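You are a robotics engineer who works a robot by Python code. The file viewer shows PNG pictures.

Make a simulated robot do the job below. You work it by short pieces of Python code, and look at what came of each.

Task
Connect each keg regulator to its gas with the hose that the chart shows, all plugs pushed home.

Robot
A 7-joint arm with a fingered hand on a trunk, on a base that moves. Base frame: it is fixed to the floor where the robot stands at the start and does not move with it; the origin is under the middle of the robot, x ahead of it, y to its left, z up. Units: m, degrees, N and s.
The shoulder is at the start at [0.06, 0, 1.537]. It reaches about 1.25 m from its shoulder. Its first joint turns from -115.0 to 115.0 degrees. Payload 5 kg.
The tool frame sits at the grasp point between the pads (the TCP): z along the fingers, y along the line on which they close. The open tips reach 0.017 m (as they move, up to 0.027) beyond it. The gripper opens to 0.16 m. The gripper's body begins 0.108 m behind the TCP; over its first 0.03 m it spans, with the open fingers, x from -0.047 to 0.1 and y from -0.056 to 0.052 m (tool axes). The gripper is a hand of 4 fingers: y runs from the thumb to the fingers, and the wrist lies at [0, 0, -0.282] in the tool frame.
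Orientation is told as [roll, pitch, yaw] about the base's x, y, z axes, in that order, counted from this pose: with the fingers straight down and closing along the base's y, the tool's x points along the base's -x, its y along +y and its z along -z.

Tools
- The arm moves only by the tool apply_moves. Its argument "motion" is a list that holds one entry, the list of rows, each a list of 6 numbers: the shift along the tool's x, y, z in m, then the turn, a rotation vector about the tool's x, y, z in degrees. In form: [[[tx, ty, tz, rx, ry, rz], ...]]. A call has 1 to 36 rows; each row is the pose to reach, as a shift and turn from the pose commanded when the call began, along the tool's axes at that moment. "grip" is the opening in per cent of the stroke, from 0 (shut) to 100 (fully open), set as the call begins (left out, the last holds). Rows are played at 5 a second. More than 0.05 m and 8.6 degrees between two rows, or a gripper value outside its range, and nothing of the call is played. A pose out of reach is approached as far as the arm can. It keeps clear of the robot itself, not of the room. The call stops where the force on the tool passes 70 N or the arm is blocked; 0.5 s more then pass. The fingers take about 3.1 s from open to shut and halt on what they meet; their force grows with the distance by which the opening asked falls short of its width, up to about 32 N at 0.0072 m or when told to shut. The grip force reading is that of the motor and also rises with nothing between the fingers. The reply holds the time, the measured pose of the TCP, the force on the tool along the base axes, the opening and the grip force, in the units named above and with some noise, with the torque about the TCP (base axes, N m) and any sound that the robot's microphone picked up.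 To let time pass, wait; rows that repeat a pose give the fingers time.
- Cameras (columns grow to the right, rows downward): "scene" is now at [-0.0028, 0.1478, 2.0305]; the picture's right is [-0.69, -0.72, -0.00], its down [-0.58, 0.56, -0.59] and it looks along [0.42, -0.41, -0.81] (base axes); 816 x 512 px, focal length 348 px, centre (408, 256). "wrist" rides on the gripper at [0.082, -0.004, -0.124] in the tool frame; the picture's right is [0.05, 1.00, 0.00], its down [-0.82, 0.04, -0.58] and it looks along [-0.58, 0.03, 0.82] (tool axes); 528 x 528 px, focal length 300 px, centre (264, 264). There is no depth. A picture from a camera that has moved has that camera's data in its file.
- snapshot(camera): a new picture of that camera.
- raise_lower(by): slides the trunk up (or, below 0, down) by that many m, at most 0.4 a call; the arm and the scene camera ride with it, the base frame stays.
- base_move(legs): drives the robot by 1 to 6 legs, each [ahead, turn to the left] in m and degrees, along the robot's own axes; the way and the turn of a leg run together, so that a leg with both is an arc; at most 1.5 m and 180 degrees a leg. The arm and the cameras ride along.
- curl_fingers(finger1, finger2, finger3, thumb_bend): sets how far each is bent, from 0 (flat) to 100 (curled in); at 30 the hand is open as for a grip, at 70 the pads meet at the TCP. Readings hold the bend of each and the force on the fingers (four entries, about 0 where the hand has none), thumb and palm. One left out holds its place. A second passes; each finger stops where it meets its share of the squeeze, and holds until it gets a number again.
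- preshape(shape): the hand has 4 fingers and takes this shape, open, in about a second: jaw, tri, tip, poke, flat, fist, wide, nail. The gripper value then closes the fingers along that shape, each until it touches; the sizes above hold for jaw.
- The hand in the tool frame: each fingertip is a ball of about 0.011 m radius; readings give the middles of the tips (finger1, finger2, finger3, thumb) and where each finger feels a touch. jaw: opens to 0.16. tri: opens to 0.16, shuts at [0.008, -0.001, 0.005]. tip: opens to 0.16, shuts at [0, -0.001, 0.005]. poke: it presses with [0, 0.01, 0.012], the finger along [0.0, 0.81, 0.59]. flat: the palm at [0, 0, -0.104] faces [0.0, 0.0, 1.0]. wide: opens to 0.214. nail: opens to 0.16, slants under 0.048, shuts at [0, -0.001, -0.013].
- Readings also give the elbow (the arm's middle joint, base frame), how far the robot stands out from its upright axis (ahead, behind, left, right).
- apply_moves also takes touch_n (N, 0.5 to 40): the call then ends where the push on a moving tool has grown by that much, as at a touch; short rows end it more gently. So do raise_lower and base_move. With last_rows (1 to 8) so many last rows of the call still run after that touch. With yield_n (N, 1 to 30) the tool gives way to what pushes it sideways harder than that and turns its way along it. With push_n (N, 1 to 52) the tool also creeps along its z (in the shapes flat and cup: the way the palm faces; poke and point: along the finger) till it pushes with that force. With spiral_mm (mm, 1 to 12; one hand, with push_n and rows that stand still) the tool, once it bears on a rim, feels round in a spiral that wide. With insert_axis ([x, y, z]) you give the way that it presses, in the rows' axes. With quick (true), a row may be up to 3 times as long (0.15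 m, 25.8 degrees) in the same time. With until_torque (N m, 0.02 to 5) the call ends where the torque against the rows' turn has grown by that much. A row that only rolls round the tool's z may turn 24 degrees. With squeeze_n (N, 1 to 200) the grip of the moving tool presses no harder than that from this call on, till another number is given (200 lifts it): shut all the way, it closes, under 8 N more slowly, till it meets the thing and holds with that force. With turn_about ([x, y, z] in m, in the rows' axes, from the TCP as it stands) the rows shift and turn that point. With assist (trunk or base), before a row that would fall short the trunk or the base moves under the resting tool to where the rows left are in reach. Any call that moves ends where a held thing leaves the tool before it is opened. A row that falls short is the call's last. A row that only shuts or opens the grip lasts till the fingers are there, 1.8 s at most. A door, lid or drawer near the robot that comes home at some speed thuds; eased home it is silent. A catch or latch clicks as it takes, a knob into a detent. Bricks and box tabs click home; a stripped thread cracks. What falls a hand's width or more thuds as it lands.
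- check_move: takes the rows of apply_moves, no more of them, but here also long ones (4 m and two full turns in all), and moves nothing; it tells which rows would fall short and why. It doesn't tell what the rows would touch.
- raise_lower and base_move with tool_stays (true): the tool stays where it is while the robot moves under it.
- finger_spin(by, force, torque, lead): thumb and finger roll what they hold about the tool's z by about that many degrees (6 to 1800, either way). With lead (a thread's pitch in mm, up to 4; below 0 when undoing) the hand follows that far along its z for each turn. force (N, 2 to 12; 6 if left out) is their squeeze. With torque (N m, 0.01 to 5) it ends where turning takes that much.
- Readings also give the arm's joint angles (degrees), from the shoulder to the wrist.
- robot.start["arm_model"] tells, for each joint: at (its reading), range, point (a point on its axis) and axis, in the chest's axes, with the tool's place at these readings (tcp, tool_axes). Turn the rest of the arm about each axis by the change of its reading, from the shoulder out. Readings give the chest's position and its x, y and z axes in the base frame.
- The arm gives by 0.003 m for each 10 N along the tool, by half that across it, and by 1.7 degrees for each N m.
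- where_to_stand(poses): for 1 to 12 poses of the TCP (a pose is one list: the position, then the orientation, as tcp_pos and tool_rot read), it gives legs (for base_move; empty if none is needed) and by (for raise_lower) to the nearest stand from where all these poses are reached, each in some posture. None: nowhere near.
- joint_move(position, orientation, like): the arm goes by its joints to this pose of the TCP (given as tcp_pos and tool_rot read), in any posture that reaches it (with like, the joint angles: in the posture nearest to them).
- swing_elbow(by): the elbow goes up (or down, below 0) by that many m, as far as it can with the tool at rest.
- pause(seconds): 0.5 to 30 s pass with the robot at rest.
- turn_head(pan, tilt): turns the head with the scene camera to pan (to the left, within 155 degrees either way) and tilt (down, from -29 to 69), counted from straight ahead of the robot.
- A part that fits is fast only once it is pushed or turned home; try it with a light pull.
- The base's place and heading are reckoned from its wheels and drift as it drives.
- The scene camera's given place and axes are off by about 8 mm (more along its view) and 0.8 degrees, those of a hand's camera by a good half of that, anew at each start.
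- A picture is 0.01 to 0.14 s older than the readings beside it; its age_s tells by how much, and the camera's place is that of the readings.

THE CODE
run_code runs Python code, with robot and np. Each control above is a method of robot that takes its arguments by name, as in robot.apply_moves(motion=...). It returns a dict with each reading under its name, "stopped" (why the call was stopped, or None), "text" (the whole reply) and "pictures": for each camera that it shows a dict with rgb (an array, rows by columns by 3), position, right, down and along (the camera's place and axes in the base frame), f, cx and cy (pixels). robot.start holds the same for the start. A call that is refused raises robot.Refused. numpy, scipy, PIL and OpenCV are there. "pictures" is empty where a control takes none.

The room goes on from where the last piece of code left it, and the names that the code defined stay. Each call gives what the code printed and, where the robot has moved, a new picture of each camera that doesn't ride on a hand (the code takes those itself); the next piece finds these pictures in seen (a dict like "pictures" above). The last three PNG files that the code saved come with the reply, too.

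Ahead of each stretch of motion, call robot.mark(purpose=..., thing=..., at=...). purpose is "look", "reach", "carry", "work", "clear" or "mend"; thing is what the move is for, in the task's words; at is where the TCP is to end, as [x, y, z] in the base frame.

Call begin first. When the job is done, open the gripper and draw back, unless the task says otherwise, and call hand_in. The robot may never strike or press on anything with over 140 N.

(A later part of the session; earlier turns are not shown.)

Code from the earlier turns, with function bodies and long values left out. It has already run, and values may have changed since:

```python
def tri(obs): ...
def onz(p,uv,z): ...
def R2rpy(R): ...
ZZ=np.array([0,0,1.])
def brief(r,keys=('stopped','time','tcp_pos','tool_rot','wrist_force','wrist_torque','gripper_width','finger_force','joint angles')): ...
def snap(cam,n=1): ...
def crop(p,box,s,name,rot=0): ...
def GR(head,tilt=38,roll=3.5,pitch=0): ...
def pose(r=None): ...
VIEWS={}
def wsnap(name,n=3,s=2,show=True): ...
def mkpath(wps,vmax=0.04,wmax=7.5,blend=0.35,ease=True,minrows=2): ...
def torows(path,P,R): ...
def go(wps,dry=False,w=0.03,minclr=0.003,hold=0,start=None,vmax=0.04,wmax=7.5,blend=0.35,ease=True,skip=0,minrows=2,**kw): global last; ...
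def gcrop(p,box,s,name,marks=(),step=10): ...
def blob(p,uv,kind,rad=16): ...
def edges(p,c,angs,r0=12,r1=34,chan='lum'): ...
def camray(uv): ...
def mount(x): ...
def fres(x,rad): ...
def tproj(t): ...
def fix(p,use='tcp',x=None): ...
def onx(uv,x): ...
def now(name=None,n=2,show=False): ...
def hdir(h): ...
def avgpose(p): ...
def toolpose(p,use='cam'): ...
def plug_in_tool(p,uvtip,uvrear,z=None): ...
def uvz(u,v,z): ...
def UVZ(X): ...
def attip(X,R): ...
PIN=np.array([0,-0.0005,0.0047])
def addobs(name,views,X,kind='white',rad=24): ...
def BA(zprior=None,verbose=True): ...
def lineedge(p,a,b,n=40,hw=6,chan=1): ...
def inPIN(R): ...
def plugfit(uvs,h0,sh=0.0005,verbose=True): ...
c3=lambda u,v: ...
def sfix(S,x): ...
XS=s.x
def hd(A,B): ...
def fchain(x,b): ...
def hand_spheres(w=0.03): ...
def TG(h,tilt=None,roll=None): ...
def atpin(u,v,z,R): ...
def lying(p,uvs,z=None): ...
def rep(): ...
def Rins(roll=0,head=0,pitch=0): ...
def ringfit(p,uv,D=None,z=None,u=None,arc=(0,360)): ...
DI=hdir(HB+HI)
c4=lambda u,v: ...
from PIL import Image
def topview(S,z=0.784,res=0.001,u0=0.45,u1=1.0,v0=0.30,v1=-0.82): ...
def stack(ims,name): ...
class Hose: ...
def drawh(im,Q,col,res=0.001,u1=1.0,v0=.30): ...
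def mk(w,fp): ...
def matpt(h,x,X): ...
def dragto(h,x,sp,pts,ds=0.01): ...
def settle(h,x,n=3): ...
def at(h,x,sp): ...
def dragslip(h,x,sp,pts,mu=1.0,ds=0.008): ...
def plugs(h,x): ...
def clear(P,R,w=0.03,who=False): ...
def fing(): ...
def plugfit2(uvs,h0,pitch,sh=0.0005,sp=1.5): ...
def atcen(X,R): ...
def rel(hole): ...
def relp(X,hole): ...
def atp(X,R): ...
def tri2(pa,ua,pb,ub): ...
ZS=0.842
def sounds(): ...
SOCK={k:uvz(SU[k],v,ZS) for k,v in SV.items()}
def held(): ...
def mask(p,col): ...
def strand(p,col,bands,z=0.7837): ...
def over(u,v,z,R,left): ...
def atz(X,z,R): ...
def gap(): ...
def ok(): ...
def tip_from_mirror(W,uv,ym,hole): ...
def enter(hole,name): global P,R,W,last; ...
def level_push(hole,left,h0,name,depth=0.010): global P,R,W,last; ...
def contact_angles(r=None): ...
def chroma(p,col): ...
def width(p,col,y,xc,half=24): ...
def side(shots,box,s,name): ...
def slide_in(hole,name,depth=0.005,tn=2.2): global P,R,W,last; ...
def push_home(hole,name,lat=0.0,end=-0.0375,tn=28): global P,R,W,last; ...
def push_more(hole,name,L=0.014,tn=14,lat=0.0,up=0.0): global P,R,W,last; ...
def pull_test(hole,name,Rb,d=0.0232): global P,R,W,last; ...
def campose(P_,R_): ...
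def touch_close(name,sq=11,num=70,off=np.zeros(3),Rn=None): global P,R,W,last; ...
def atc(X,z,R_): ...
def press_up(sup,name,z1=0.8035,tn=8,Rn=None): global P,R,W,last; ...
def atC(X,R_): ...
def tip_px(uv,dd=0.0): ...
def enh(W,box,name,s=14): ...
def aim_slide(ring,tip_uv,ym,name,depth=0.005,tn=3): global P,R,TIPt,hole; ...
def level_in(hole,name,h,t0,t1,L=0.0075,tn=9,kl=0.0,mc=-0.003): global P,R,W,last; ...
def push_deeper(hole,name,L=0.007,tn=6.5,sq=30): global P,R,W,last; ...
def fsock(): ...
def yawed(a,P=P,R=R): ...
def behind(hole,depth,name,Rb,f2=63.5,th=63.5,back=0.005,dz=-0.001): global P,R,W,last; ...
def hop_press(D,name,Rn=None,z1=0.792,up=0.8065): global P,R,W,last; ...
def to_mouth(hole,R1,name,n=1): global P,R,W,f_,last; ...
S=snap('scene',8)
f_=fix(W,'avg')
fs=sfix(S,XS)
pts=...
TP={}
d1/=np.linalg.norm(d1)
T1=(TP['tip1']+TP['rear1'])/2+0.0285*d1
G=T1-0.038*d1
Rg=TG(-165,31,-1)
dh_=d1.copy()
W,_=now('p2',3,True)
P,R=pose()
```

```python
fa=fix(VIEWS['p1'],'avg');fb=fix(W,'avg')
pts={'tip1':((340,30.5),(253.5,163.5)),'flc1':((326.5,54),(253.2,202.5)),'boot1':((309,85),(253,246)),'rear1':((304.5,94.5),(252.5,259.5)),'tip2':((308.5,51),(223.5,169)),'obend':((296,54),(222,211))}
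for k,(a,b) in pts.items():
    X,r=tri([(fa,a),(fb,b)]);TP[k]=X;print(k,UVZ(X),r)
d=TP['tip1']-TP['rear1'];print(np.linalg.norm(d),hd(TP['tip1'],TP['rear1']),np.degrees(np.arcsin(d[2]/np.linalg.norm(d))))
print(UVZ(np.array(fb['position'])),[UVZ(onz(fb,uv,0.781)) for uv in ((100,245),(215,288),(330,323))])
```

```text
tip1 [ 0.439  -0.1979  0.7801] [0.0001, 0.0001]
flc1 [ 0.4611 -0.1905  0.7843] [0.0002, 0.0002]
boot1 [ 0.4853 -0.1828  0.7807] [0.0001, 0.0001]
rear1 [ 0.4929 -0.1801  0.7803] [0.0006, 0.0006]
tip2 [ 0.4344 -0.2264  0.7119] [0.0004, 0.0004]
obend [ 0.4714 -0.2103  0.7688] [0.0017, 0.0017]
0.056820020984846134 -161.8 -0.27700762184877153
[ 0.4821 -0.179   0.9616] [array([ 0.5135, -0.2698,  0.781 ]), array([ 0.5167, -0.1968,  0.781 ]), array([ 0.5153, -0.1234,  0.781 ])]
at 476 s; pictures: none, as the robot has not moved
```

```python
d1=TP['tip1']-TP['rear1'];d1[2]=0;d1/=np.linalg.norm(d1);T1=(TP['tip1']+TP['rear1'])/2+0.0284*d1;T1[2]=0.7798;G=T1-0.0385*d1;print(UVZ(G))
P,R=pose();Rg=TG(-165,31,-7);CEN=np.array([0,-0.0005,0.0058])
go([atC(G+0.010*ZZ,Rg),atC(G,Rg)],start=(P,R),vmax=0.008,w=0.028,squeeze_n=18);fing()
W,_=now('p3',2);gcrop(W,(190,140,330,330),5,'a.png');P,R=pose();print(UVZ(P+R@CEN))
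```

```text
[ 0.4755 -0.1859  0.7798]
5 rows, clearance {'table': -0.0165, 'board/blocks': 0.2433}
{'stopped': None, 'time': 477.6, 'tcp_pos': [0.4315, -0.2766, 0.7848], 'tool_rot': [-8.0, 30.9, -0.8], 'wrist_force': [0.9, 0.4, 0.7], 'wrist_torque': [0.01, 0.03, 0.0], 'gripper_width': 0.0771, 'finger_force': 0.2, 'joint angles': [0.2, 65.7, 15.5, 124.0, 133.9, -32.0, 134.8]}
bend [45.0, 63.0, 100.0, 63.0] F [0.0, 0.0, 0.0, 0.0, 0.1, 0.0] gap 0.0291 wrist [0.9, 0.4, 0.7] 
[ 0.476  -0.1852  0.7799]
at 478 s; pictures: scene, a.png
```

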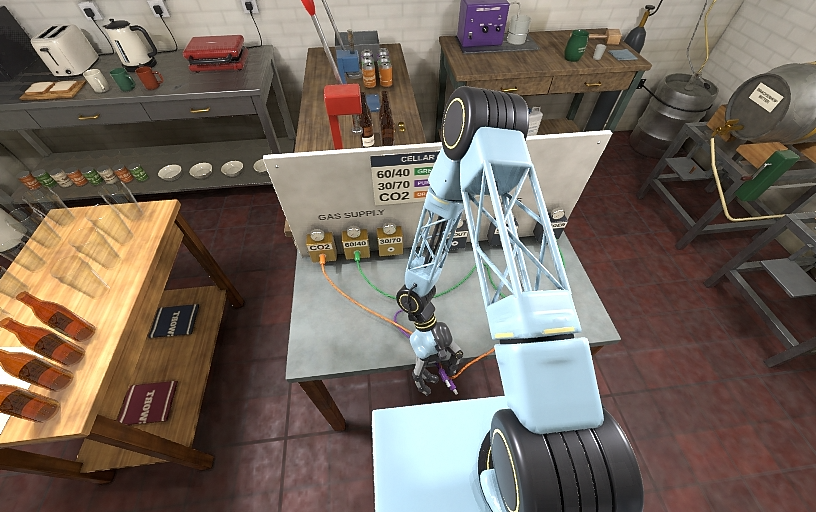

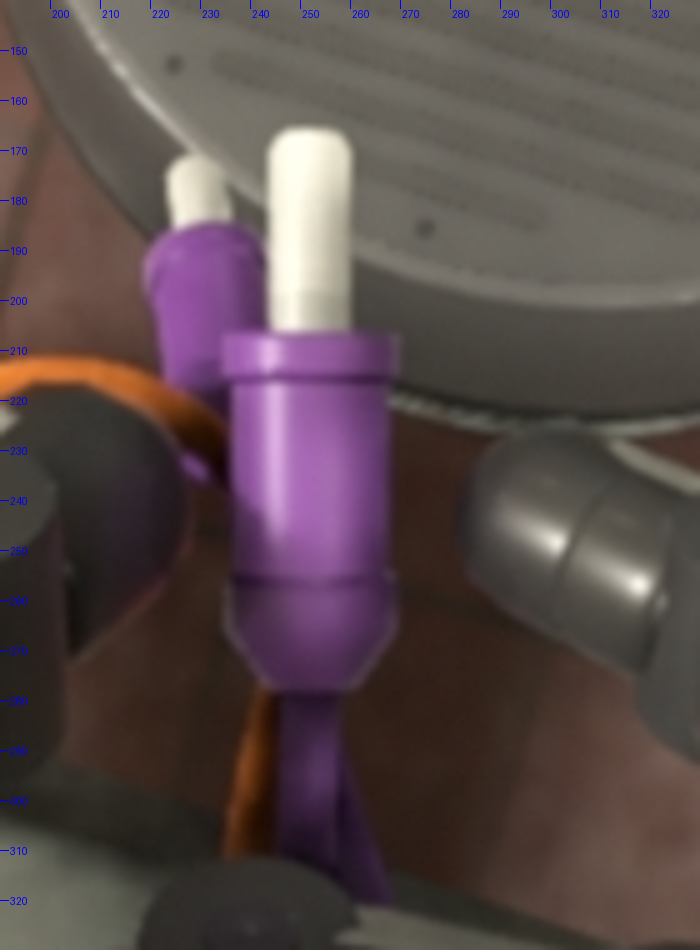

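```python
last=robot.curl_fingers(finger2=70,thumb_bend=68.8);fing()
W,_=now('p4',1);gcrop(W,(190,140,330,330),5,'a.png');P,R=pose();print(UVZ(P+R@CEN),last['fingertips'])
```

```text
bend [45.0, 66.0, 100.0, 68.0] F [0.0, 4.9, 0.0, 0.0, 5.0, 0.0] gap 0.0123 wrist [-0.9, 0.8, -0.4] 
[ 0.476  -0.1854  0.7801] [[0.0298, 0.0601, 0.0063], [-0.0004, 0.0173, 0.0101], [-0.0295, -0.0247, -0.0531], [0.0001, -0.017, 0.0036]]
at 480 s; pictures: scene, a.png
```

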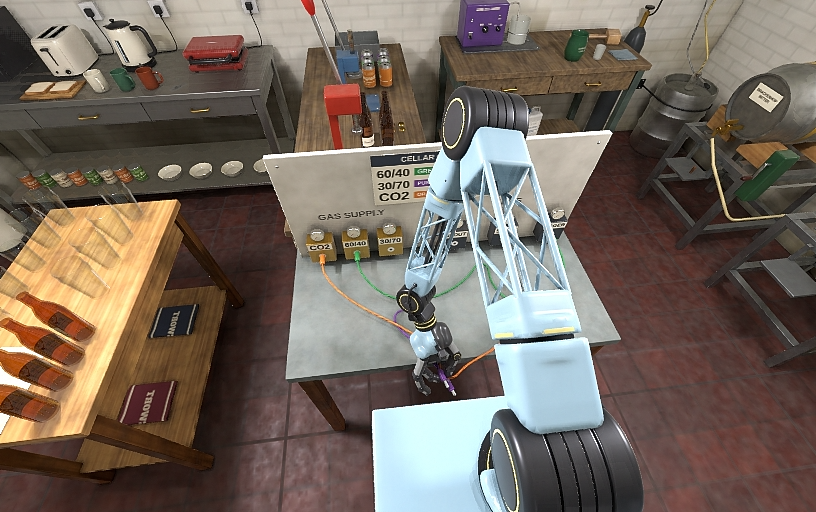

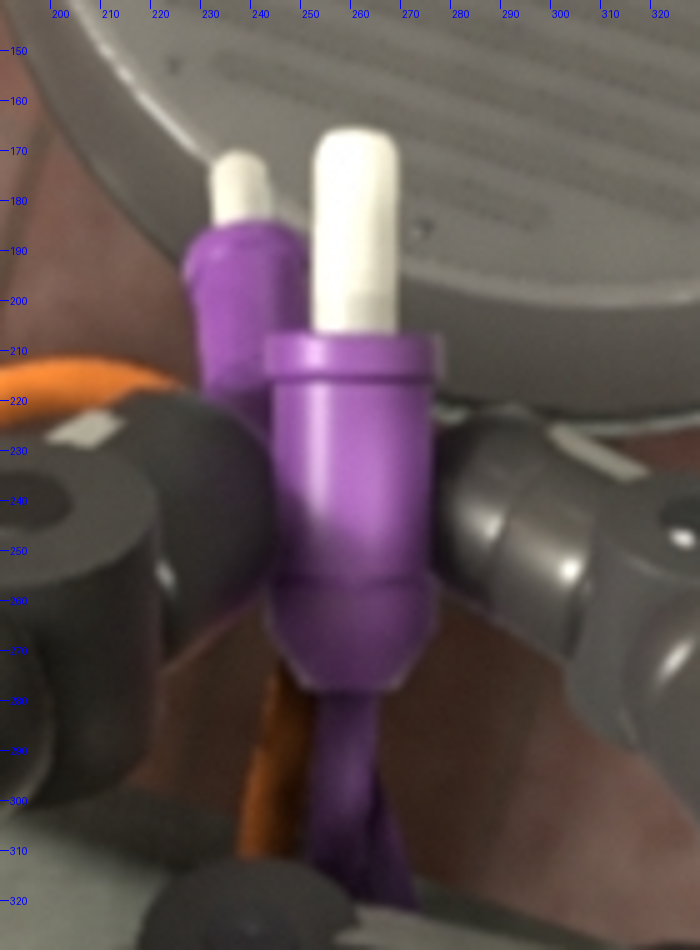

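```python
last=robot.curl_fingers(finger2=64.8,thumb_bend=66);fing()
P,R=pose();last=robot.apply_moves(motion=[torows([(P+0.003*ZZ,R)],P,R)])
W,_=now('p5',1);gcrop(W,(190,140,330,330),5,'a.png');P,R=pose();print(UVZ(P+R@CEN))
last=robot.curl_fingers(finger2=70,thumb_bend=69.6);fing()
W,_=now('p6',1);gcrop(W,(190,140,330,330),5,'b.png');P,R=pose();print(UVZ(P+R@CEN),last['fingertips'])
```

```text
bend [45.0, 64.0, 100.0, 66.0] F [0.1, 0.0, 0.0, 0.1, 0.1, 0.0] gap 0.0227 wrist [-0.8, 0.5, -0.3] 
[ 0.4765 -0.186   0.7829]
bend [45.0, 63.0, 100.0, 70.0] F [0.1, 6.4, 0.1, 0.0, 6.8, 0.0] gap 0.0129 wrist [-1.3, -0.4, 0.1] 
[ 0.4766 -0.186   0.7826] [[0.0298, 0.0601, 0.0063], [-0.0002, 0.0227, 0.0097], [-0.0295, -0.0247, -0.0531], [-0.0014, -0.0122, 0.0046]]
at 483 s; pictures: scene, a.png, b.png
```

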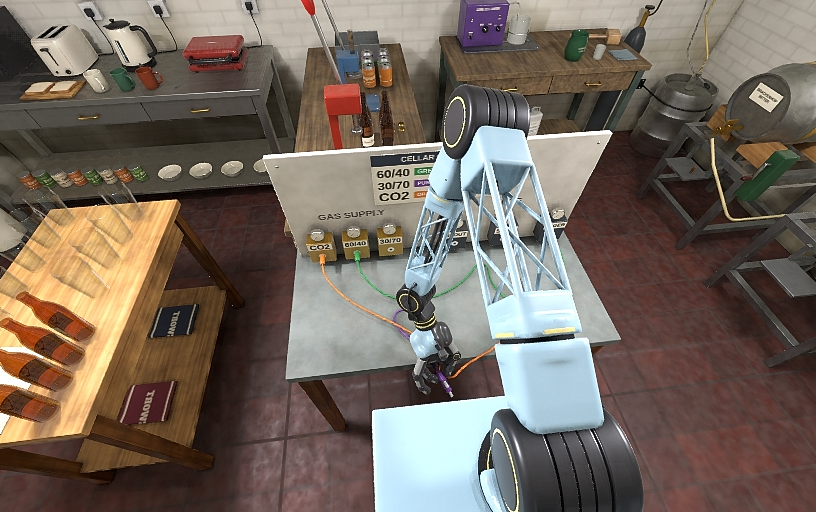

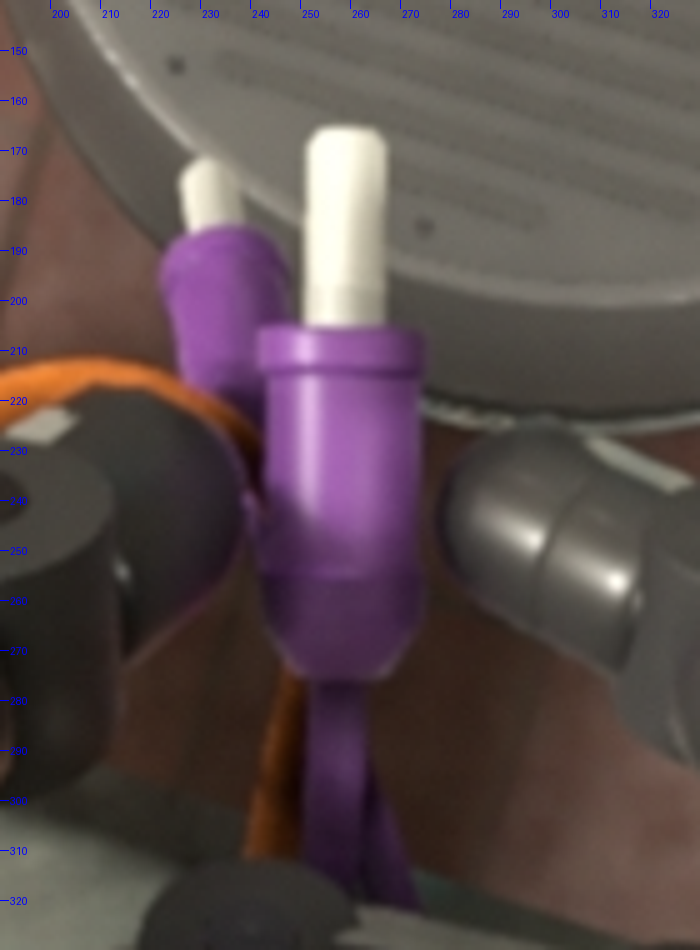

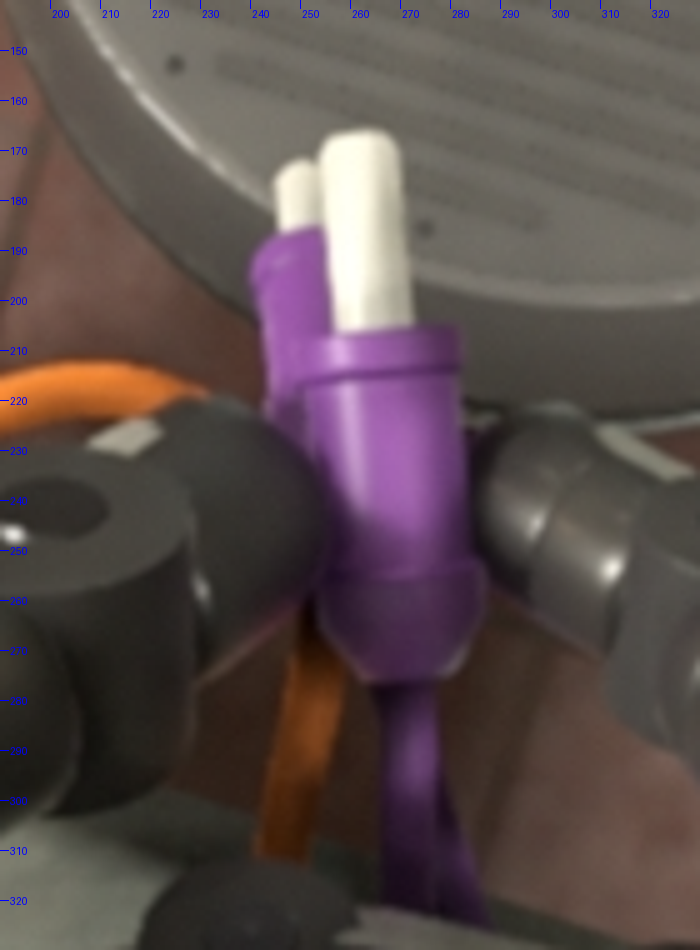

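```python
P,R=pose();CEN=(np.array(last['fingertips'][1])+np.array(last['fingertips'][3]))/2
hole=SOCK['3070'].copy();hole[2]=ZS
Rl=TG(-6,31,-0.5)
wps=[atC(uvz(0.478,-0.19,0.815),TG(-160,32,-5)),atC(uvz(0.505,-0.235,0.855),TG(-112,35,-2)),atC(uvz(0.585,-0.255,0.872),TG(-58,37,-1)),atC(uvz(0.69,-0.20,0.872),TG(-12,37,-1)),atC(uvz(0.79,-0.10,0.86),TG(-3,35,-1)),atC(hole-0.056*DI-0.003*ZZ,Rl)]
robot.mark(purpose='carry',thing='purple hose plug to the 30/70 socket',at=[float(x) for x in wps[-1][0]])
go(wps,start=(P,R),vmax=0.022,wmax=7.5,w=0.016,dry=True)
go(wps[:4],start=(P,R),vmax=0.022,wmax=7.5,w=0.016);fing()
W,_=now('p7',1,True);S=snap('scene',2);topview(S).save('t.png');gcrop(S,(370,270,520,420),6,'b.png')
```

```text
33 rows, clearance {'table': -0.0022, 'board/blocks': 0.025}
every row is in reach
fingertips at the last pose, as now bent (base frame): [[0.833, -0.303, 0.856], [0.822, -0.261, 0.837], [0.781, -0.198, 0.876], [0.829, -0.226, 0.844]]
24 rows, clearance {'table': -0.0026, 'board/blocks': 0.2007}
{'stopped': 'stopped in row 20: the held thing left the tool; the commanded pose is now the measured one', 'time': 486.8, 'tcp_pos': [0.5456, -0.3541, 0.8777], 'tool_rot': [-1.0, 37.2, 117.9], 'wrist_force': [0.4, 0.3, 0.3], 'wrist_torque': [-0.04, 0.0, -0.01], 'gripper_width': 0.0653, 'finger_force': 0.0, 'joint angles': [-16.8, 55.2, 5.2, 142.1, 54.7, -49.2, 110.6]}
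bend [45.0, 68.0, 100.0, 69.0] F [0.0, 0.1, 0.1, 0.0, 0.0, 0.1] gap 0.0059 wrist [0.4, 0.3, 0.3]
at 487 s; pictures: scene, w.png, t.png, b.png
```

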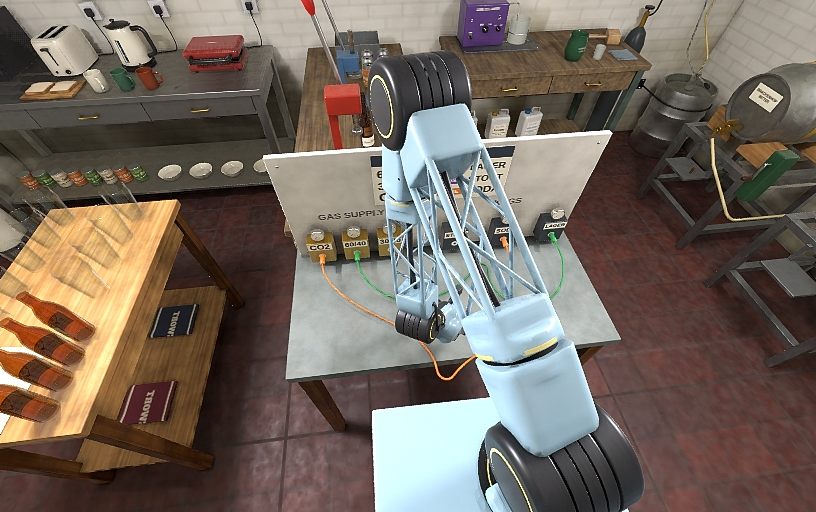

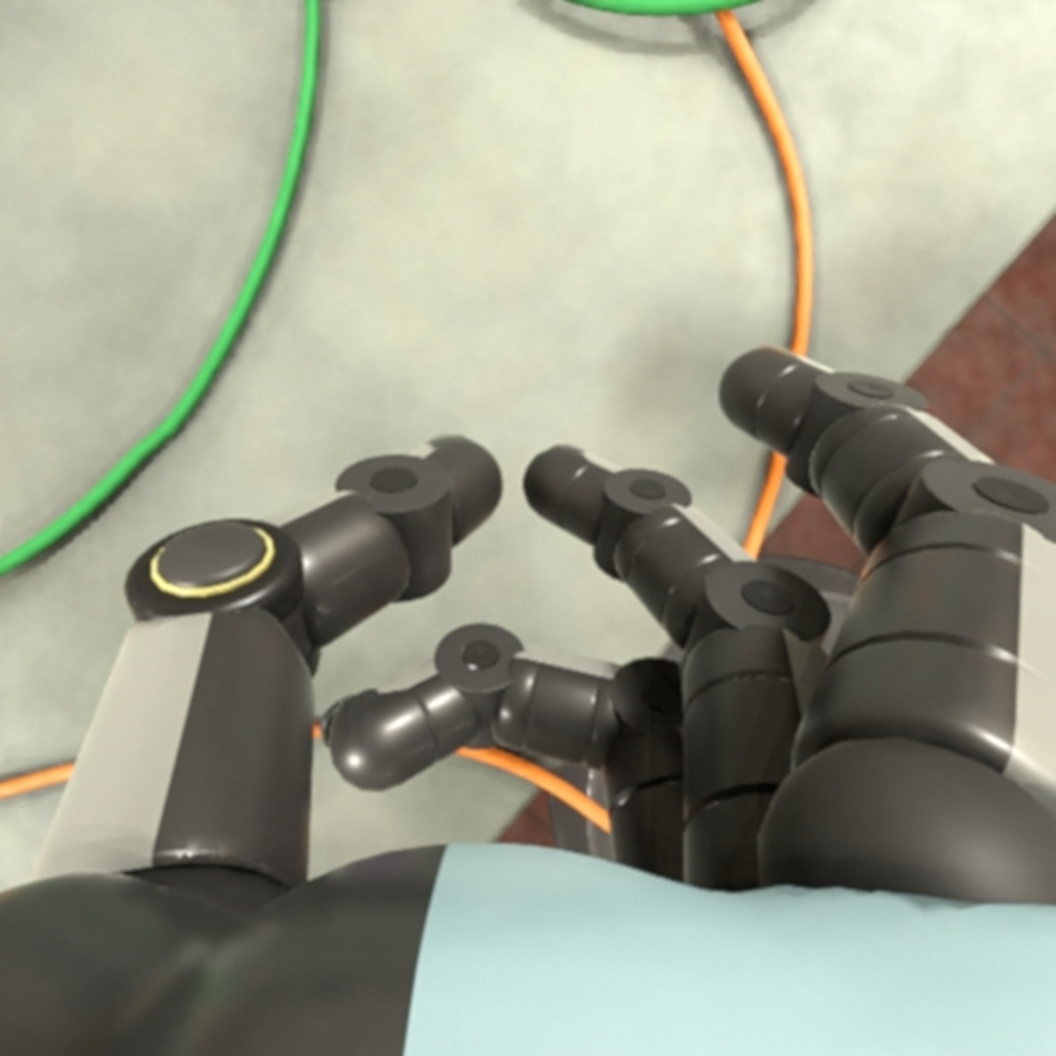

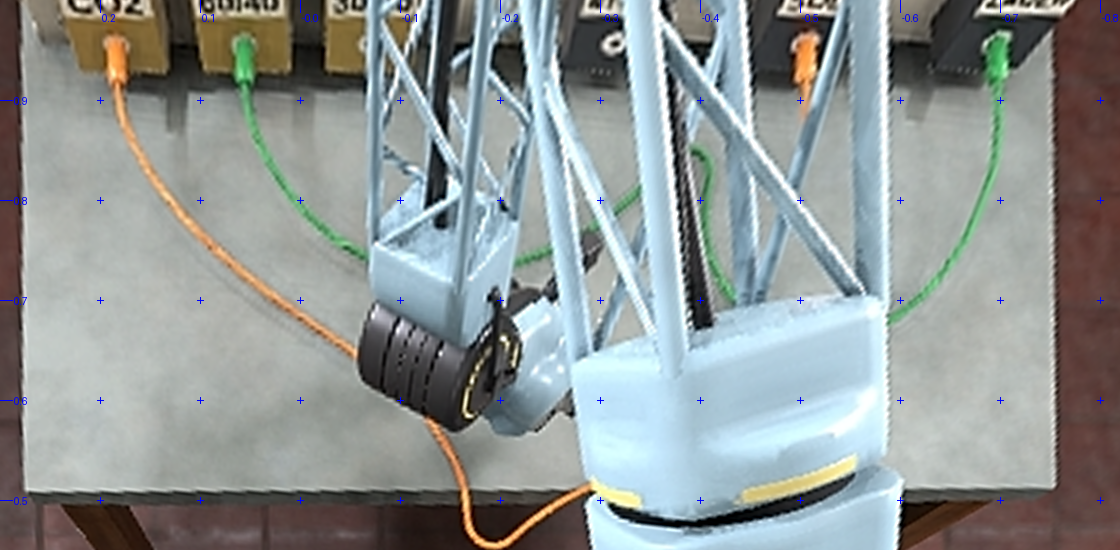

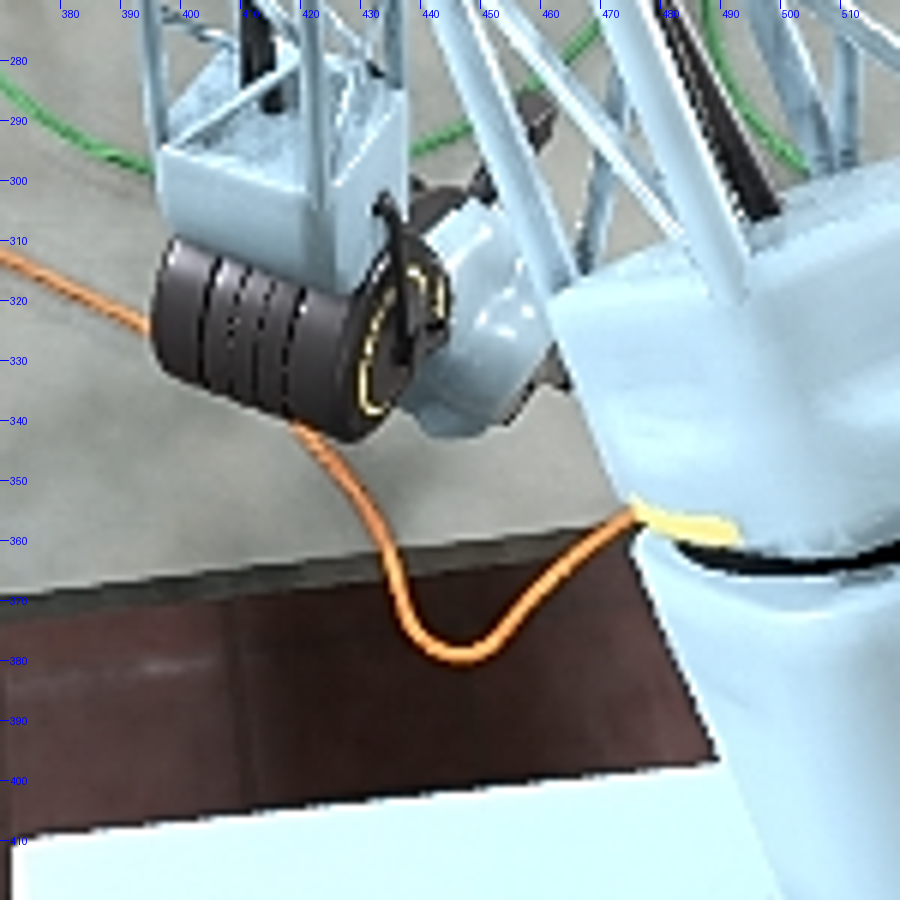

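```python
print(last['text'])
S=snap('scene',3);crop(S,(280,250,680,512),3,'a.png')
W,_=now('p8',2);gcrop(W,(230,230,480,480),4,'w.png')
```

```text
time: 486.8
tcp_pos: [0.5456, -0.3541, 0.8777]
tool_rot: [-1.0, 37.2, 117.9]
wrist_force: [0.4, 0.3, 0.3]
wrist_torque: [-0.04, 0.0, -0.01]
gripper_width: 0.0653
finger_force: 0.0
shape: fingers
bend: [45.0, 68.0, 100.0, 69.0]
finger forces: [0.0, 0.1, 0.1, 0.0, 0.0, 0.1]
fingertips: [[0.0298, 0.0601, 0.0063], [0.0007, 0.0141, 0.007], [-0.0295, -0.0247, -0.0531], [0.0004, -0.0138, 0.0037]]
joint angles: [-16.8, 55.2, 5.2, 142.1, 54.7, -49.2, 110.6]
elbow: [0.561, -0.2268, 1.5517]
joints allow a turn about the tool's z of: [110.0, -360.0]
trunk travel left (down, up): [-0.66, 0.33]
robot x, y, heading: [0.069, -0.2527, -11.8]
stands out: [0.562, 0.31, 0.35, 0.35]
chest position: [0.0687, -0.2551, 1.3038]
chest axes: [[0.9786, -0.2059, -0.0002], [0.2059, 0.9786, -0.0001], [0.0002, 0.0001, 1.0]]
head pan, tilt: [-5.1, 52.0]
heard: thud, thud
stops so far: 1, the hardest at 79 N
stopped in row 20: the held thing left the tool; the commanded pose is now the measured one
at 487 s; pictures: a.png, w.png
```

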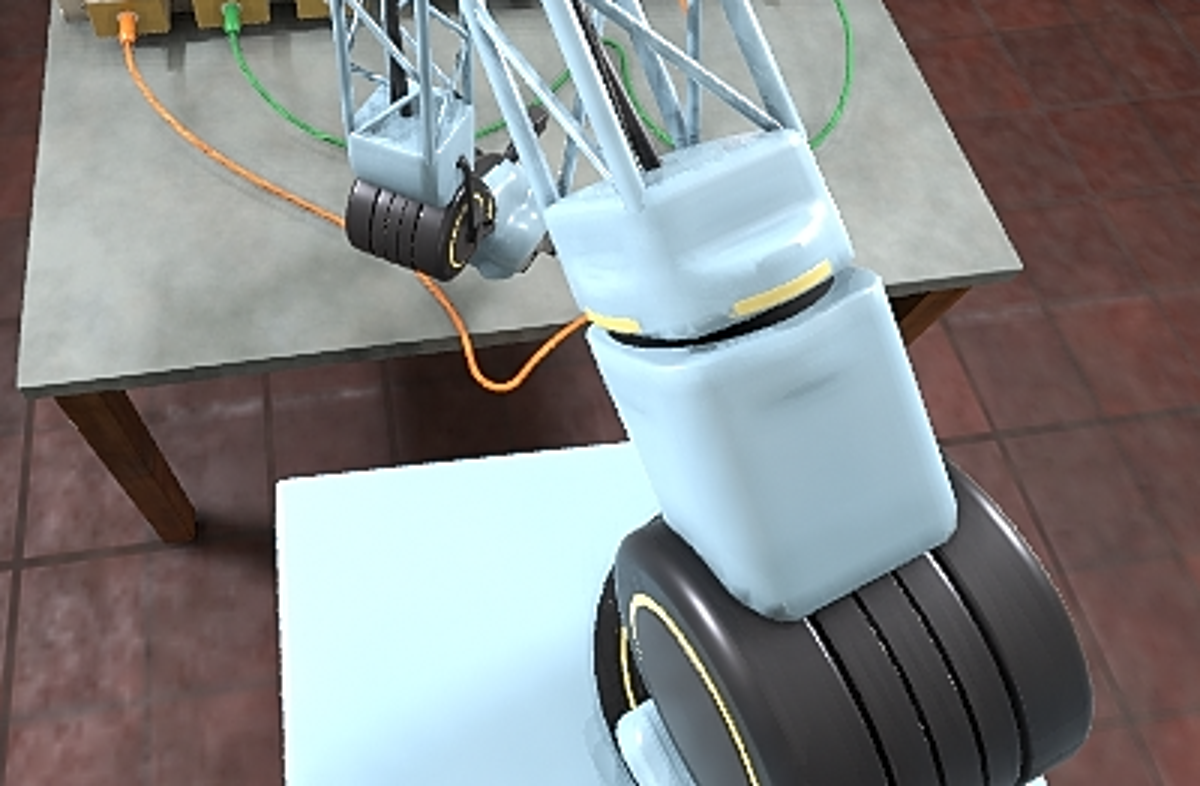

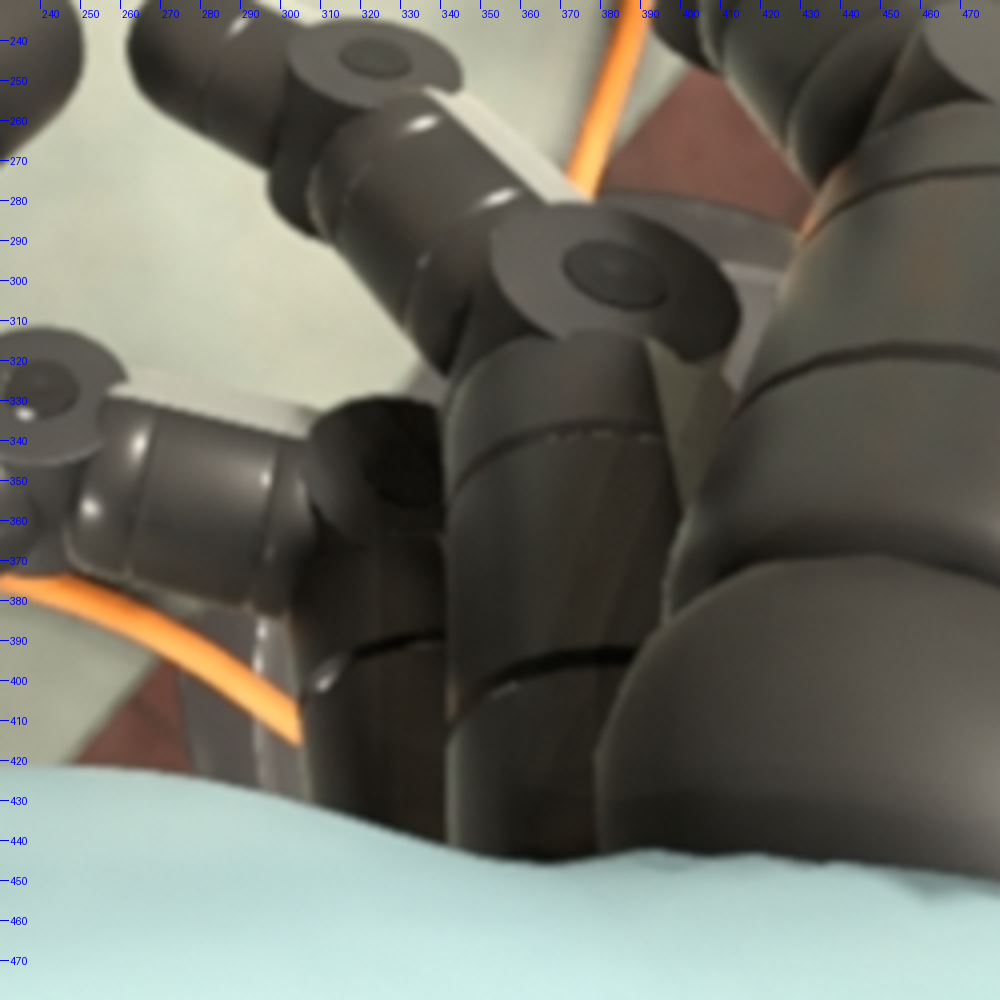

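```python
P,R=pose()
tgt=atpin(0.475,-0.23,0.87,TG(-125,30,-1))
robot.mark(purpose='look',thing='fallen purple hose',at=[float(x) for x in tgt[0]])
go([tgt],start=(P,R),vmax=0.03,wmax=8,w=0.016,dry=True)
go([tgt],start=(P,R),vmax=0.03,wmax=8,w=0.016);fing()
W,_=now('f1',3,True)
```

```text
12 rows, clearance {'table': 0.0755, 'board/blocks': 0.2823}
every row is in reach
fingertips at the last pose, as now bent (base frame): [[0.357, -0.297, 0.883], [0.408, -0.313, 0.868], [0.475, -0.302, 0.906], [0.429, -0.333, 0.871]]
12 rows, clearance {'table': 0.0755, 'board/blocks': 0.2823}
{'stopped': None, 'time': 490.1, 'tcp_pos': [0.419, -0.3205, 0.8752], 'tool_rot': [-1.4, 29.7, 42.7], 'wrist_force': [0.1, 1.1, 0.5], 'wrist_torque': [0.0, -0.01, 0.04], 'gripper_width': 0.0653, 'finger_force': 0.1, 'joint angles': [-4.1, 53.1, 14.7, 137.0, 113.8, -34.3, 119.3]}
bend [45.0, 68.0, 100.0, 70.0] F [0.1, 0.1, 0.1, 0.0, 0.0, 0.1] gap 0.0072 wrist [0.1, 1.1, 0.5]
at 490 s; pictures: scene, w.png
```

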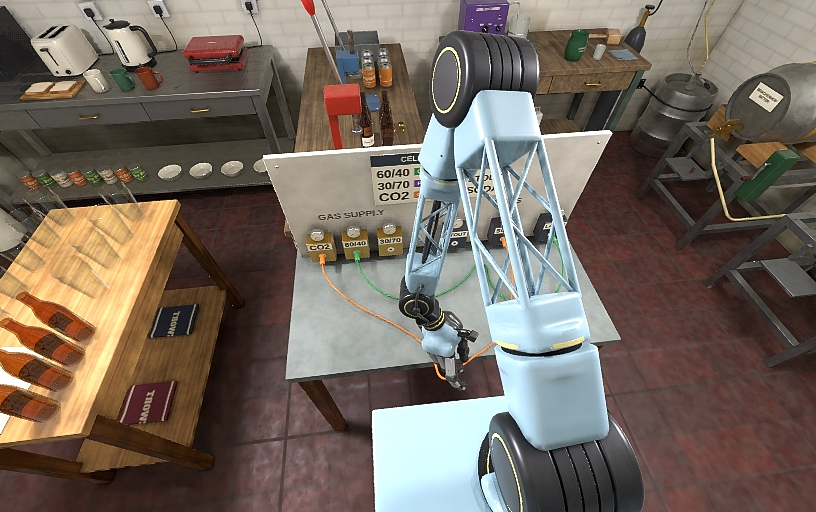

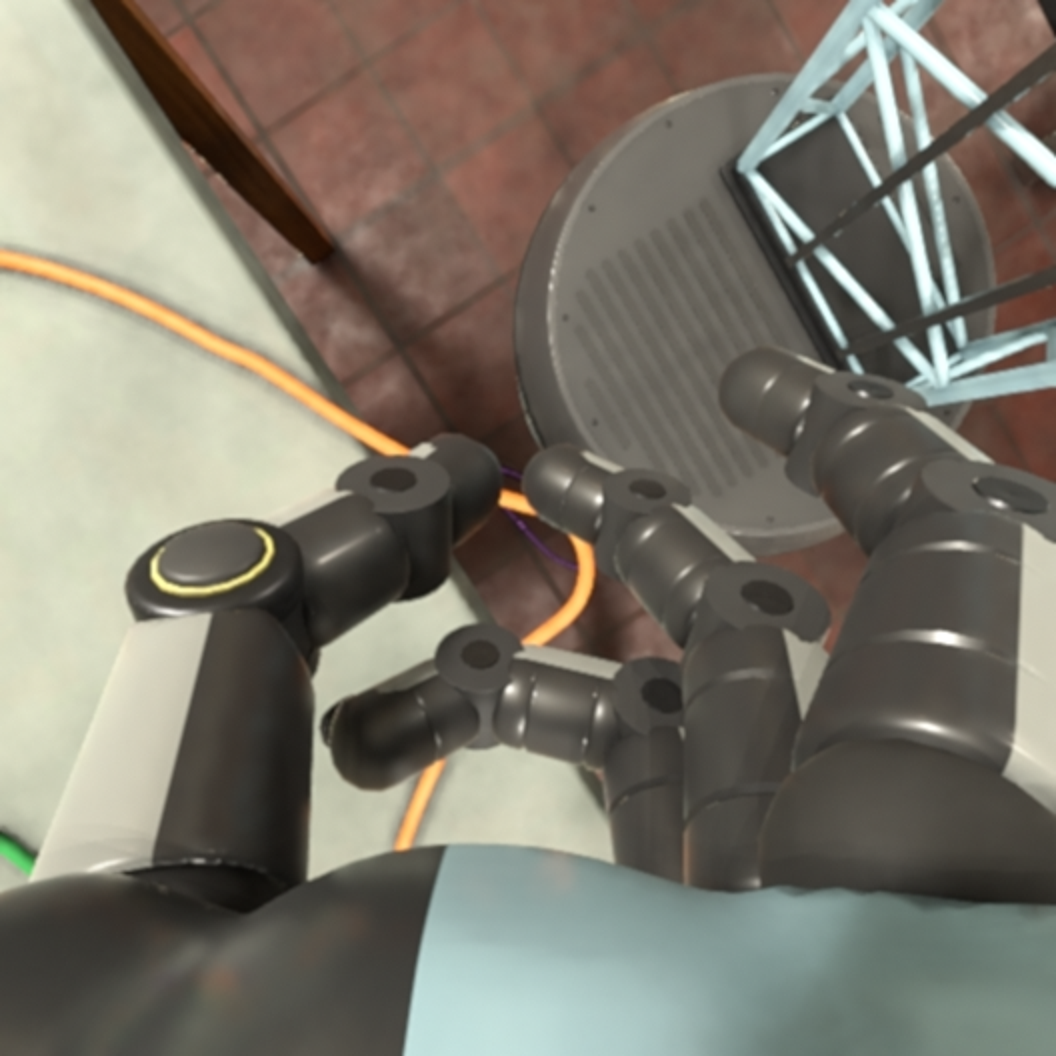

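```python
W,_=now('f1',8)
q=dict(W);q['rgb']=np.clip(255*(W['rgb']/255.)**0.6,0,255).astype(np.uint8);gcrop(q,(200,180,350,340),6,'a.png')
f_=fix(W,'avg')
for uv in ((251,235),(261,238),(254,255),(262,266),(275,278),(287,283),(300,286)):print(uv,UVZ(onz(f_,uv,0.003)))
print(UVZ(np.array([0.069,-0.2527,0])))
for uv in ((258,170),(263,210),(272,224),(375,277)):print('rim',uv,[UVZ(onz(f_,uv,z))[:2] for z in (0,0.1,0.2)])
print('leg',UVZ(onz(f_,(160,127),0)))
```

```text
(251, 235) [ 0.5002 -0.2515  0.003 ]
(261, 238) [ 0.4767 -0.2251  0.003 ]
(254, 255) [ 0.5275 -0.1884  0.003 ]
(262, 266) [ 0.5241 -0.1419  0.003 ]
(275, 278) [ 0.5078 -0.0831  0.003 ]
(287, 283) [ 0.4817 -0.0464  0.003 ]
(300, 286) [ 0.4489 -0.0139  0.003 ]
[ 0.1188 -0.2335  0.    ]
rim (258, 170) [array([ 0.3664, -0.4225]), array([ 0.3764, -0.4039]), array([ 0.3864, -0.3854])]
rim (263, 210) [array([ 0.4214, -0.3016]), array([ 0.4261, -0.2949]), array([ 0.4307, -0.2881])]
rim (272, 224) [array([ 0.4201, -0.2457]), array([ 0.4248, -0.2444]), array([ 0.4296, -0.2431])]
rim (375, 277) [array([0.2117, 0.0964]), array([0.2368, 0.0644]), array([0.2619, 0.0324])]
leg [ 0.568 -0.708  0.   ]
at 490 s; pictures: a.png
```

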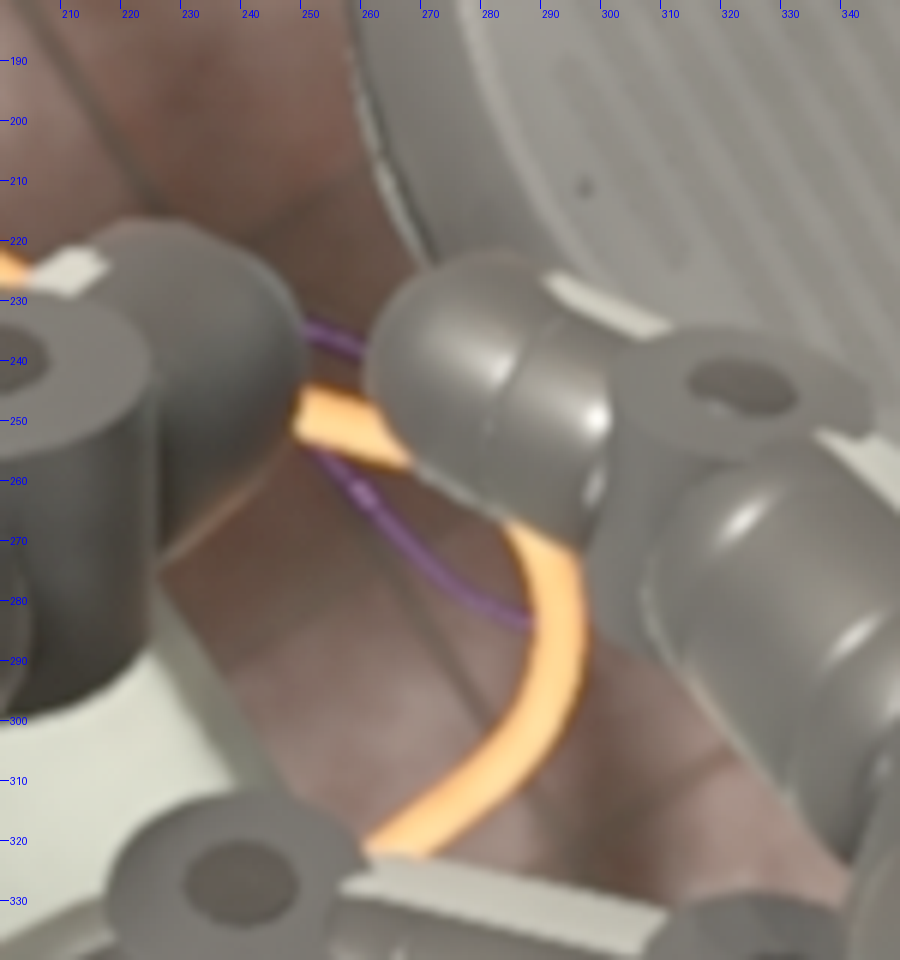

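```python
import linecache
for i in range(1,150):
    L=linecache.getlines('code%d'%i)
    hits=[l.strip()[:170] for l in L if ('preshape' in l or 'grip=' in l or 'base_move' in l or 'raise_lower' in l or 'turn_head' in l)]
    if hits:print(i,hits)
print(list(VIEWS.keys()))
print(robot.start['text'])
Image.fromarray(robot.start['pictures']['scene']['rgb']).resize((1224,768)).save('a.png')
```

```text
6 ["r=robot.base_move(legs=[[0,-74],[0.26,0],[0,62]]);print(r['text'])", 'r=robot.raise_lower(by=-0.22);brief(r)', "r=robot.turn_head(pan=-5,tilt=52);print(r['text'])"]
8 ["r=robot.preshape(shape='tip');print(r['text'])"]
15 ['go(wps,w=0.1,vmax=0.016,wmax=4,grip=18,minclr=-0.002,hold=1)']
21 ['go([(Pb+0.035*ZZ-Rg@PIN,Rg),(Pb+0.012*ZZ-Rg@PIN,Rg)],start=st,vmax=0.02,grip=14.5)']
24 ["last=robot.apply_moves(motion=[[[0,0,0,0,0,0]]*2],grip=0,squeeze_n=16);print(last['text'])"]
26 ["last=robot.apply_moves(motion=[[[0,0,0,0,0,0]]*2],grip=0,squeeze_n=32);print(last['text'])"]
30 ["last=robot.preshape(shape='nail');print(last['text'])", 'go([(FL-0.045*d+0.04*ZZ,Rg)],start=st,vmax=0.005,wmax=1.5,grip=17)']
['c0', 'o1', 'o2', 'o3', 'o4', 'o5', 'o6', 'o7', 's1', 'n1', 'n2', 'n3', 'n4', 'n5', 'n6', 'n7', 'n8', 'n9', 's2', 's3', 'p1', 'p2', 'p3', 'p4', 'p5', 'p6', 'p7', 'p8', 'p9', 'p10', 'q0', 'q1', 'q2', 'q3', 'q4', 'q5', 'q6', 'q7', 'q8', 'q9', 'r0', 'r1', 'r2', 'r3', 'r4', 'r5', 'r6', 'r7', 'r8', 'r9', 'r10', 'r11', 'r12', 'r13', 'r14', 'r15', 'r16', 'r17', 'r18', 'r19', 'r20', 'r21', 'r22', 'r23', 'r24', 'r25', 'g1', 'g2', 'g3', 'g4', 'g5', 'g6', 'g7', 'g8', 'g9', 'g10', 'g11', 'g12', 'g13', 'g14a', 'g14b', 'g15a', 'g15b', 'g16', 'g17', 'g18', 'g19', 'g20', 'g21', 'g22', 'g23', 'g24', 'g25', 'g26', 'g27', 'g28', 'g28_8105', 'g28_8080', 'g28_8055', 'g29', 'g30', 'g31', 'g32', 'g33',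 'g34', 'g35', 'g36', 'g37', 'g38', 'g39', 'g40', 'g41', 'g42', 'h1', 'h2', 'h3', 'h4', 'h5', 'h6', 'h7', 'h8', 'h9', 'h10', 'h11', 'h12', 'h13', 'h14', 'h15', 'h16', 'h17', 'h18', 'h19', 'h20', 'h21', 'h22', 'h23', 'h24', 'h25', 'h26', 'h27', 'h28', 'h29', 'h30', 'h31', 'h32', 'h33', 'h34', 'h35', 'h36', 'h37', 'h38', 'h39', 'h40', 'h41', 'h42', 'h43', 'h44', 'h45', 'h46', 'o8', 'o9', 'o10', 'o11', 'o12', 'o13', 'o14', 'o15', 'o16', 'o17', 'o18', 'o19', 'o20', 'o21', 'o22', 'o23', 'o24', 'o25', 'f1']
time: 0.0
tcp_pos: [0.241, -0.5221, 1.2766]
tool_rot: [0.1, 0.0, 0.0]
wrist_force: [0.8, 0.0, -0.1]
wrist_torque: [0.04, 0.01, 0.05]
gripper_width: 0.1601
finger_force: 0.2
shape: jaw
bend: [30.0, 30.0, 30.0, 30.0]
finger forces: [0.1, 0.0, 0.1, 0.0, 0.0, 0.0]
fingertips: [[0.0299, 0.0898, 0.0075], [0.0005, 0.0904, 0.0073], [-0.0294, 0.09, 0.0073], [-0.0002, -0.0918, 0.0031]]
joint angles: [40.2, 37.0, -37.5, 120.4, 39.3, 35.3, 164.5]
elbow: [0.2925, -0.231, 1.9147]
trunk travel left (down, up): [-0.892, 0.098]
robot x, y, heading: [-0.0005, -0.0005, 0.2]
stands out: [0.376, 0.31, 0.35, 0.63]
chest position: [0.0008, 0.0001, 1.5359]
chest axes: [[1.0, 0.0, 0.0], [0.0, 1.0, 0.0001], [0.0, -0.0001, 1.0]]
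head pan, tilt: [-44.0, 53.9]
at 490 s; pictures: a.png
```

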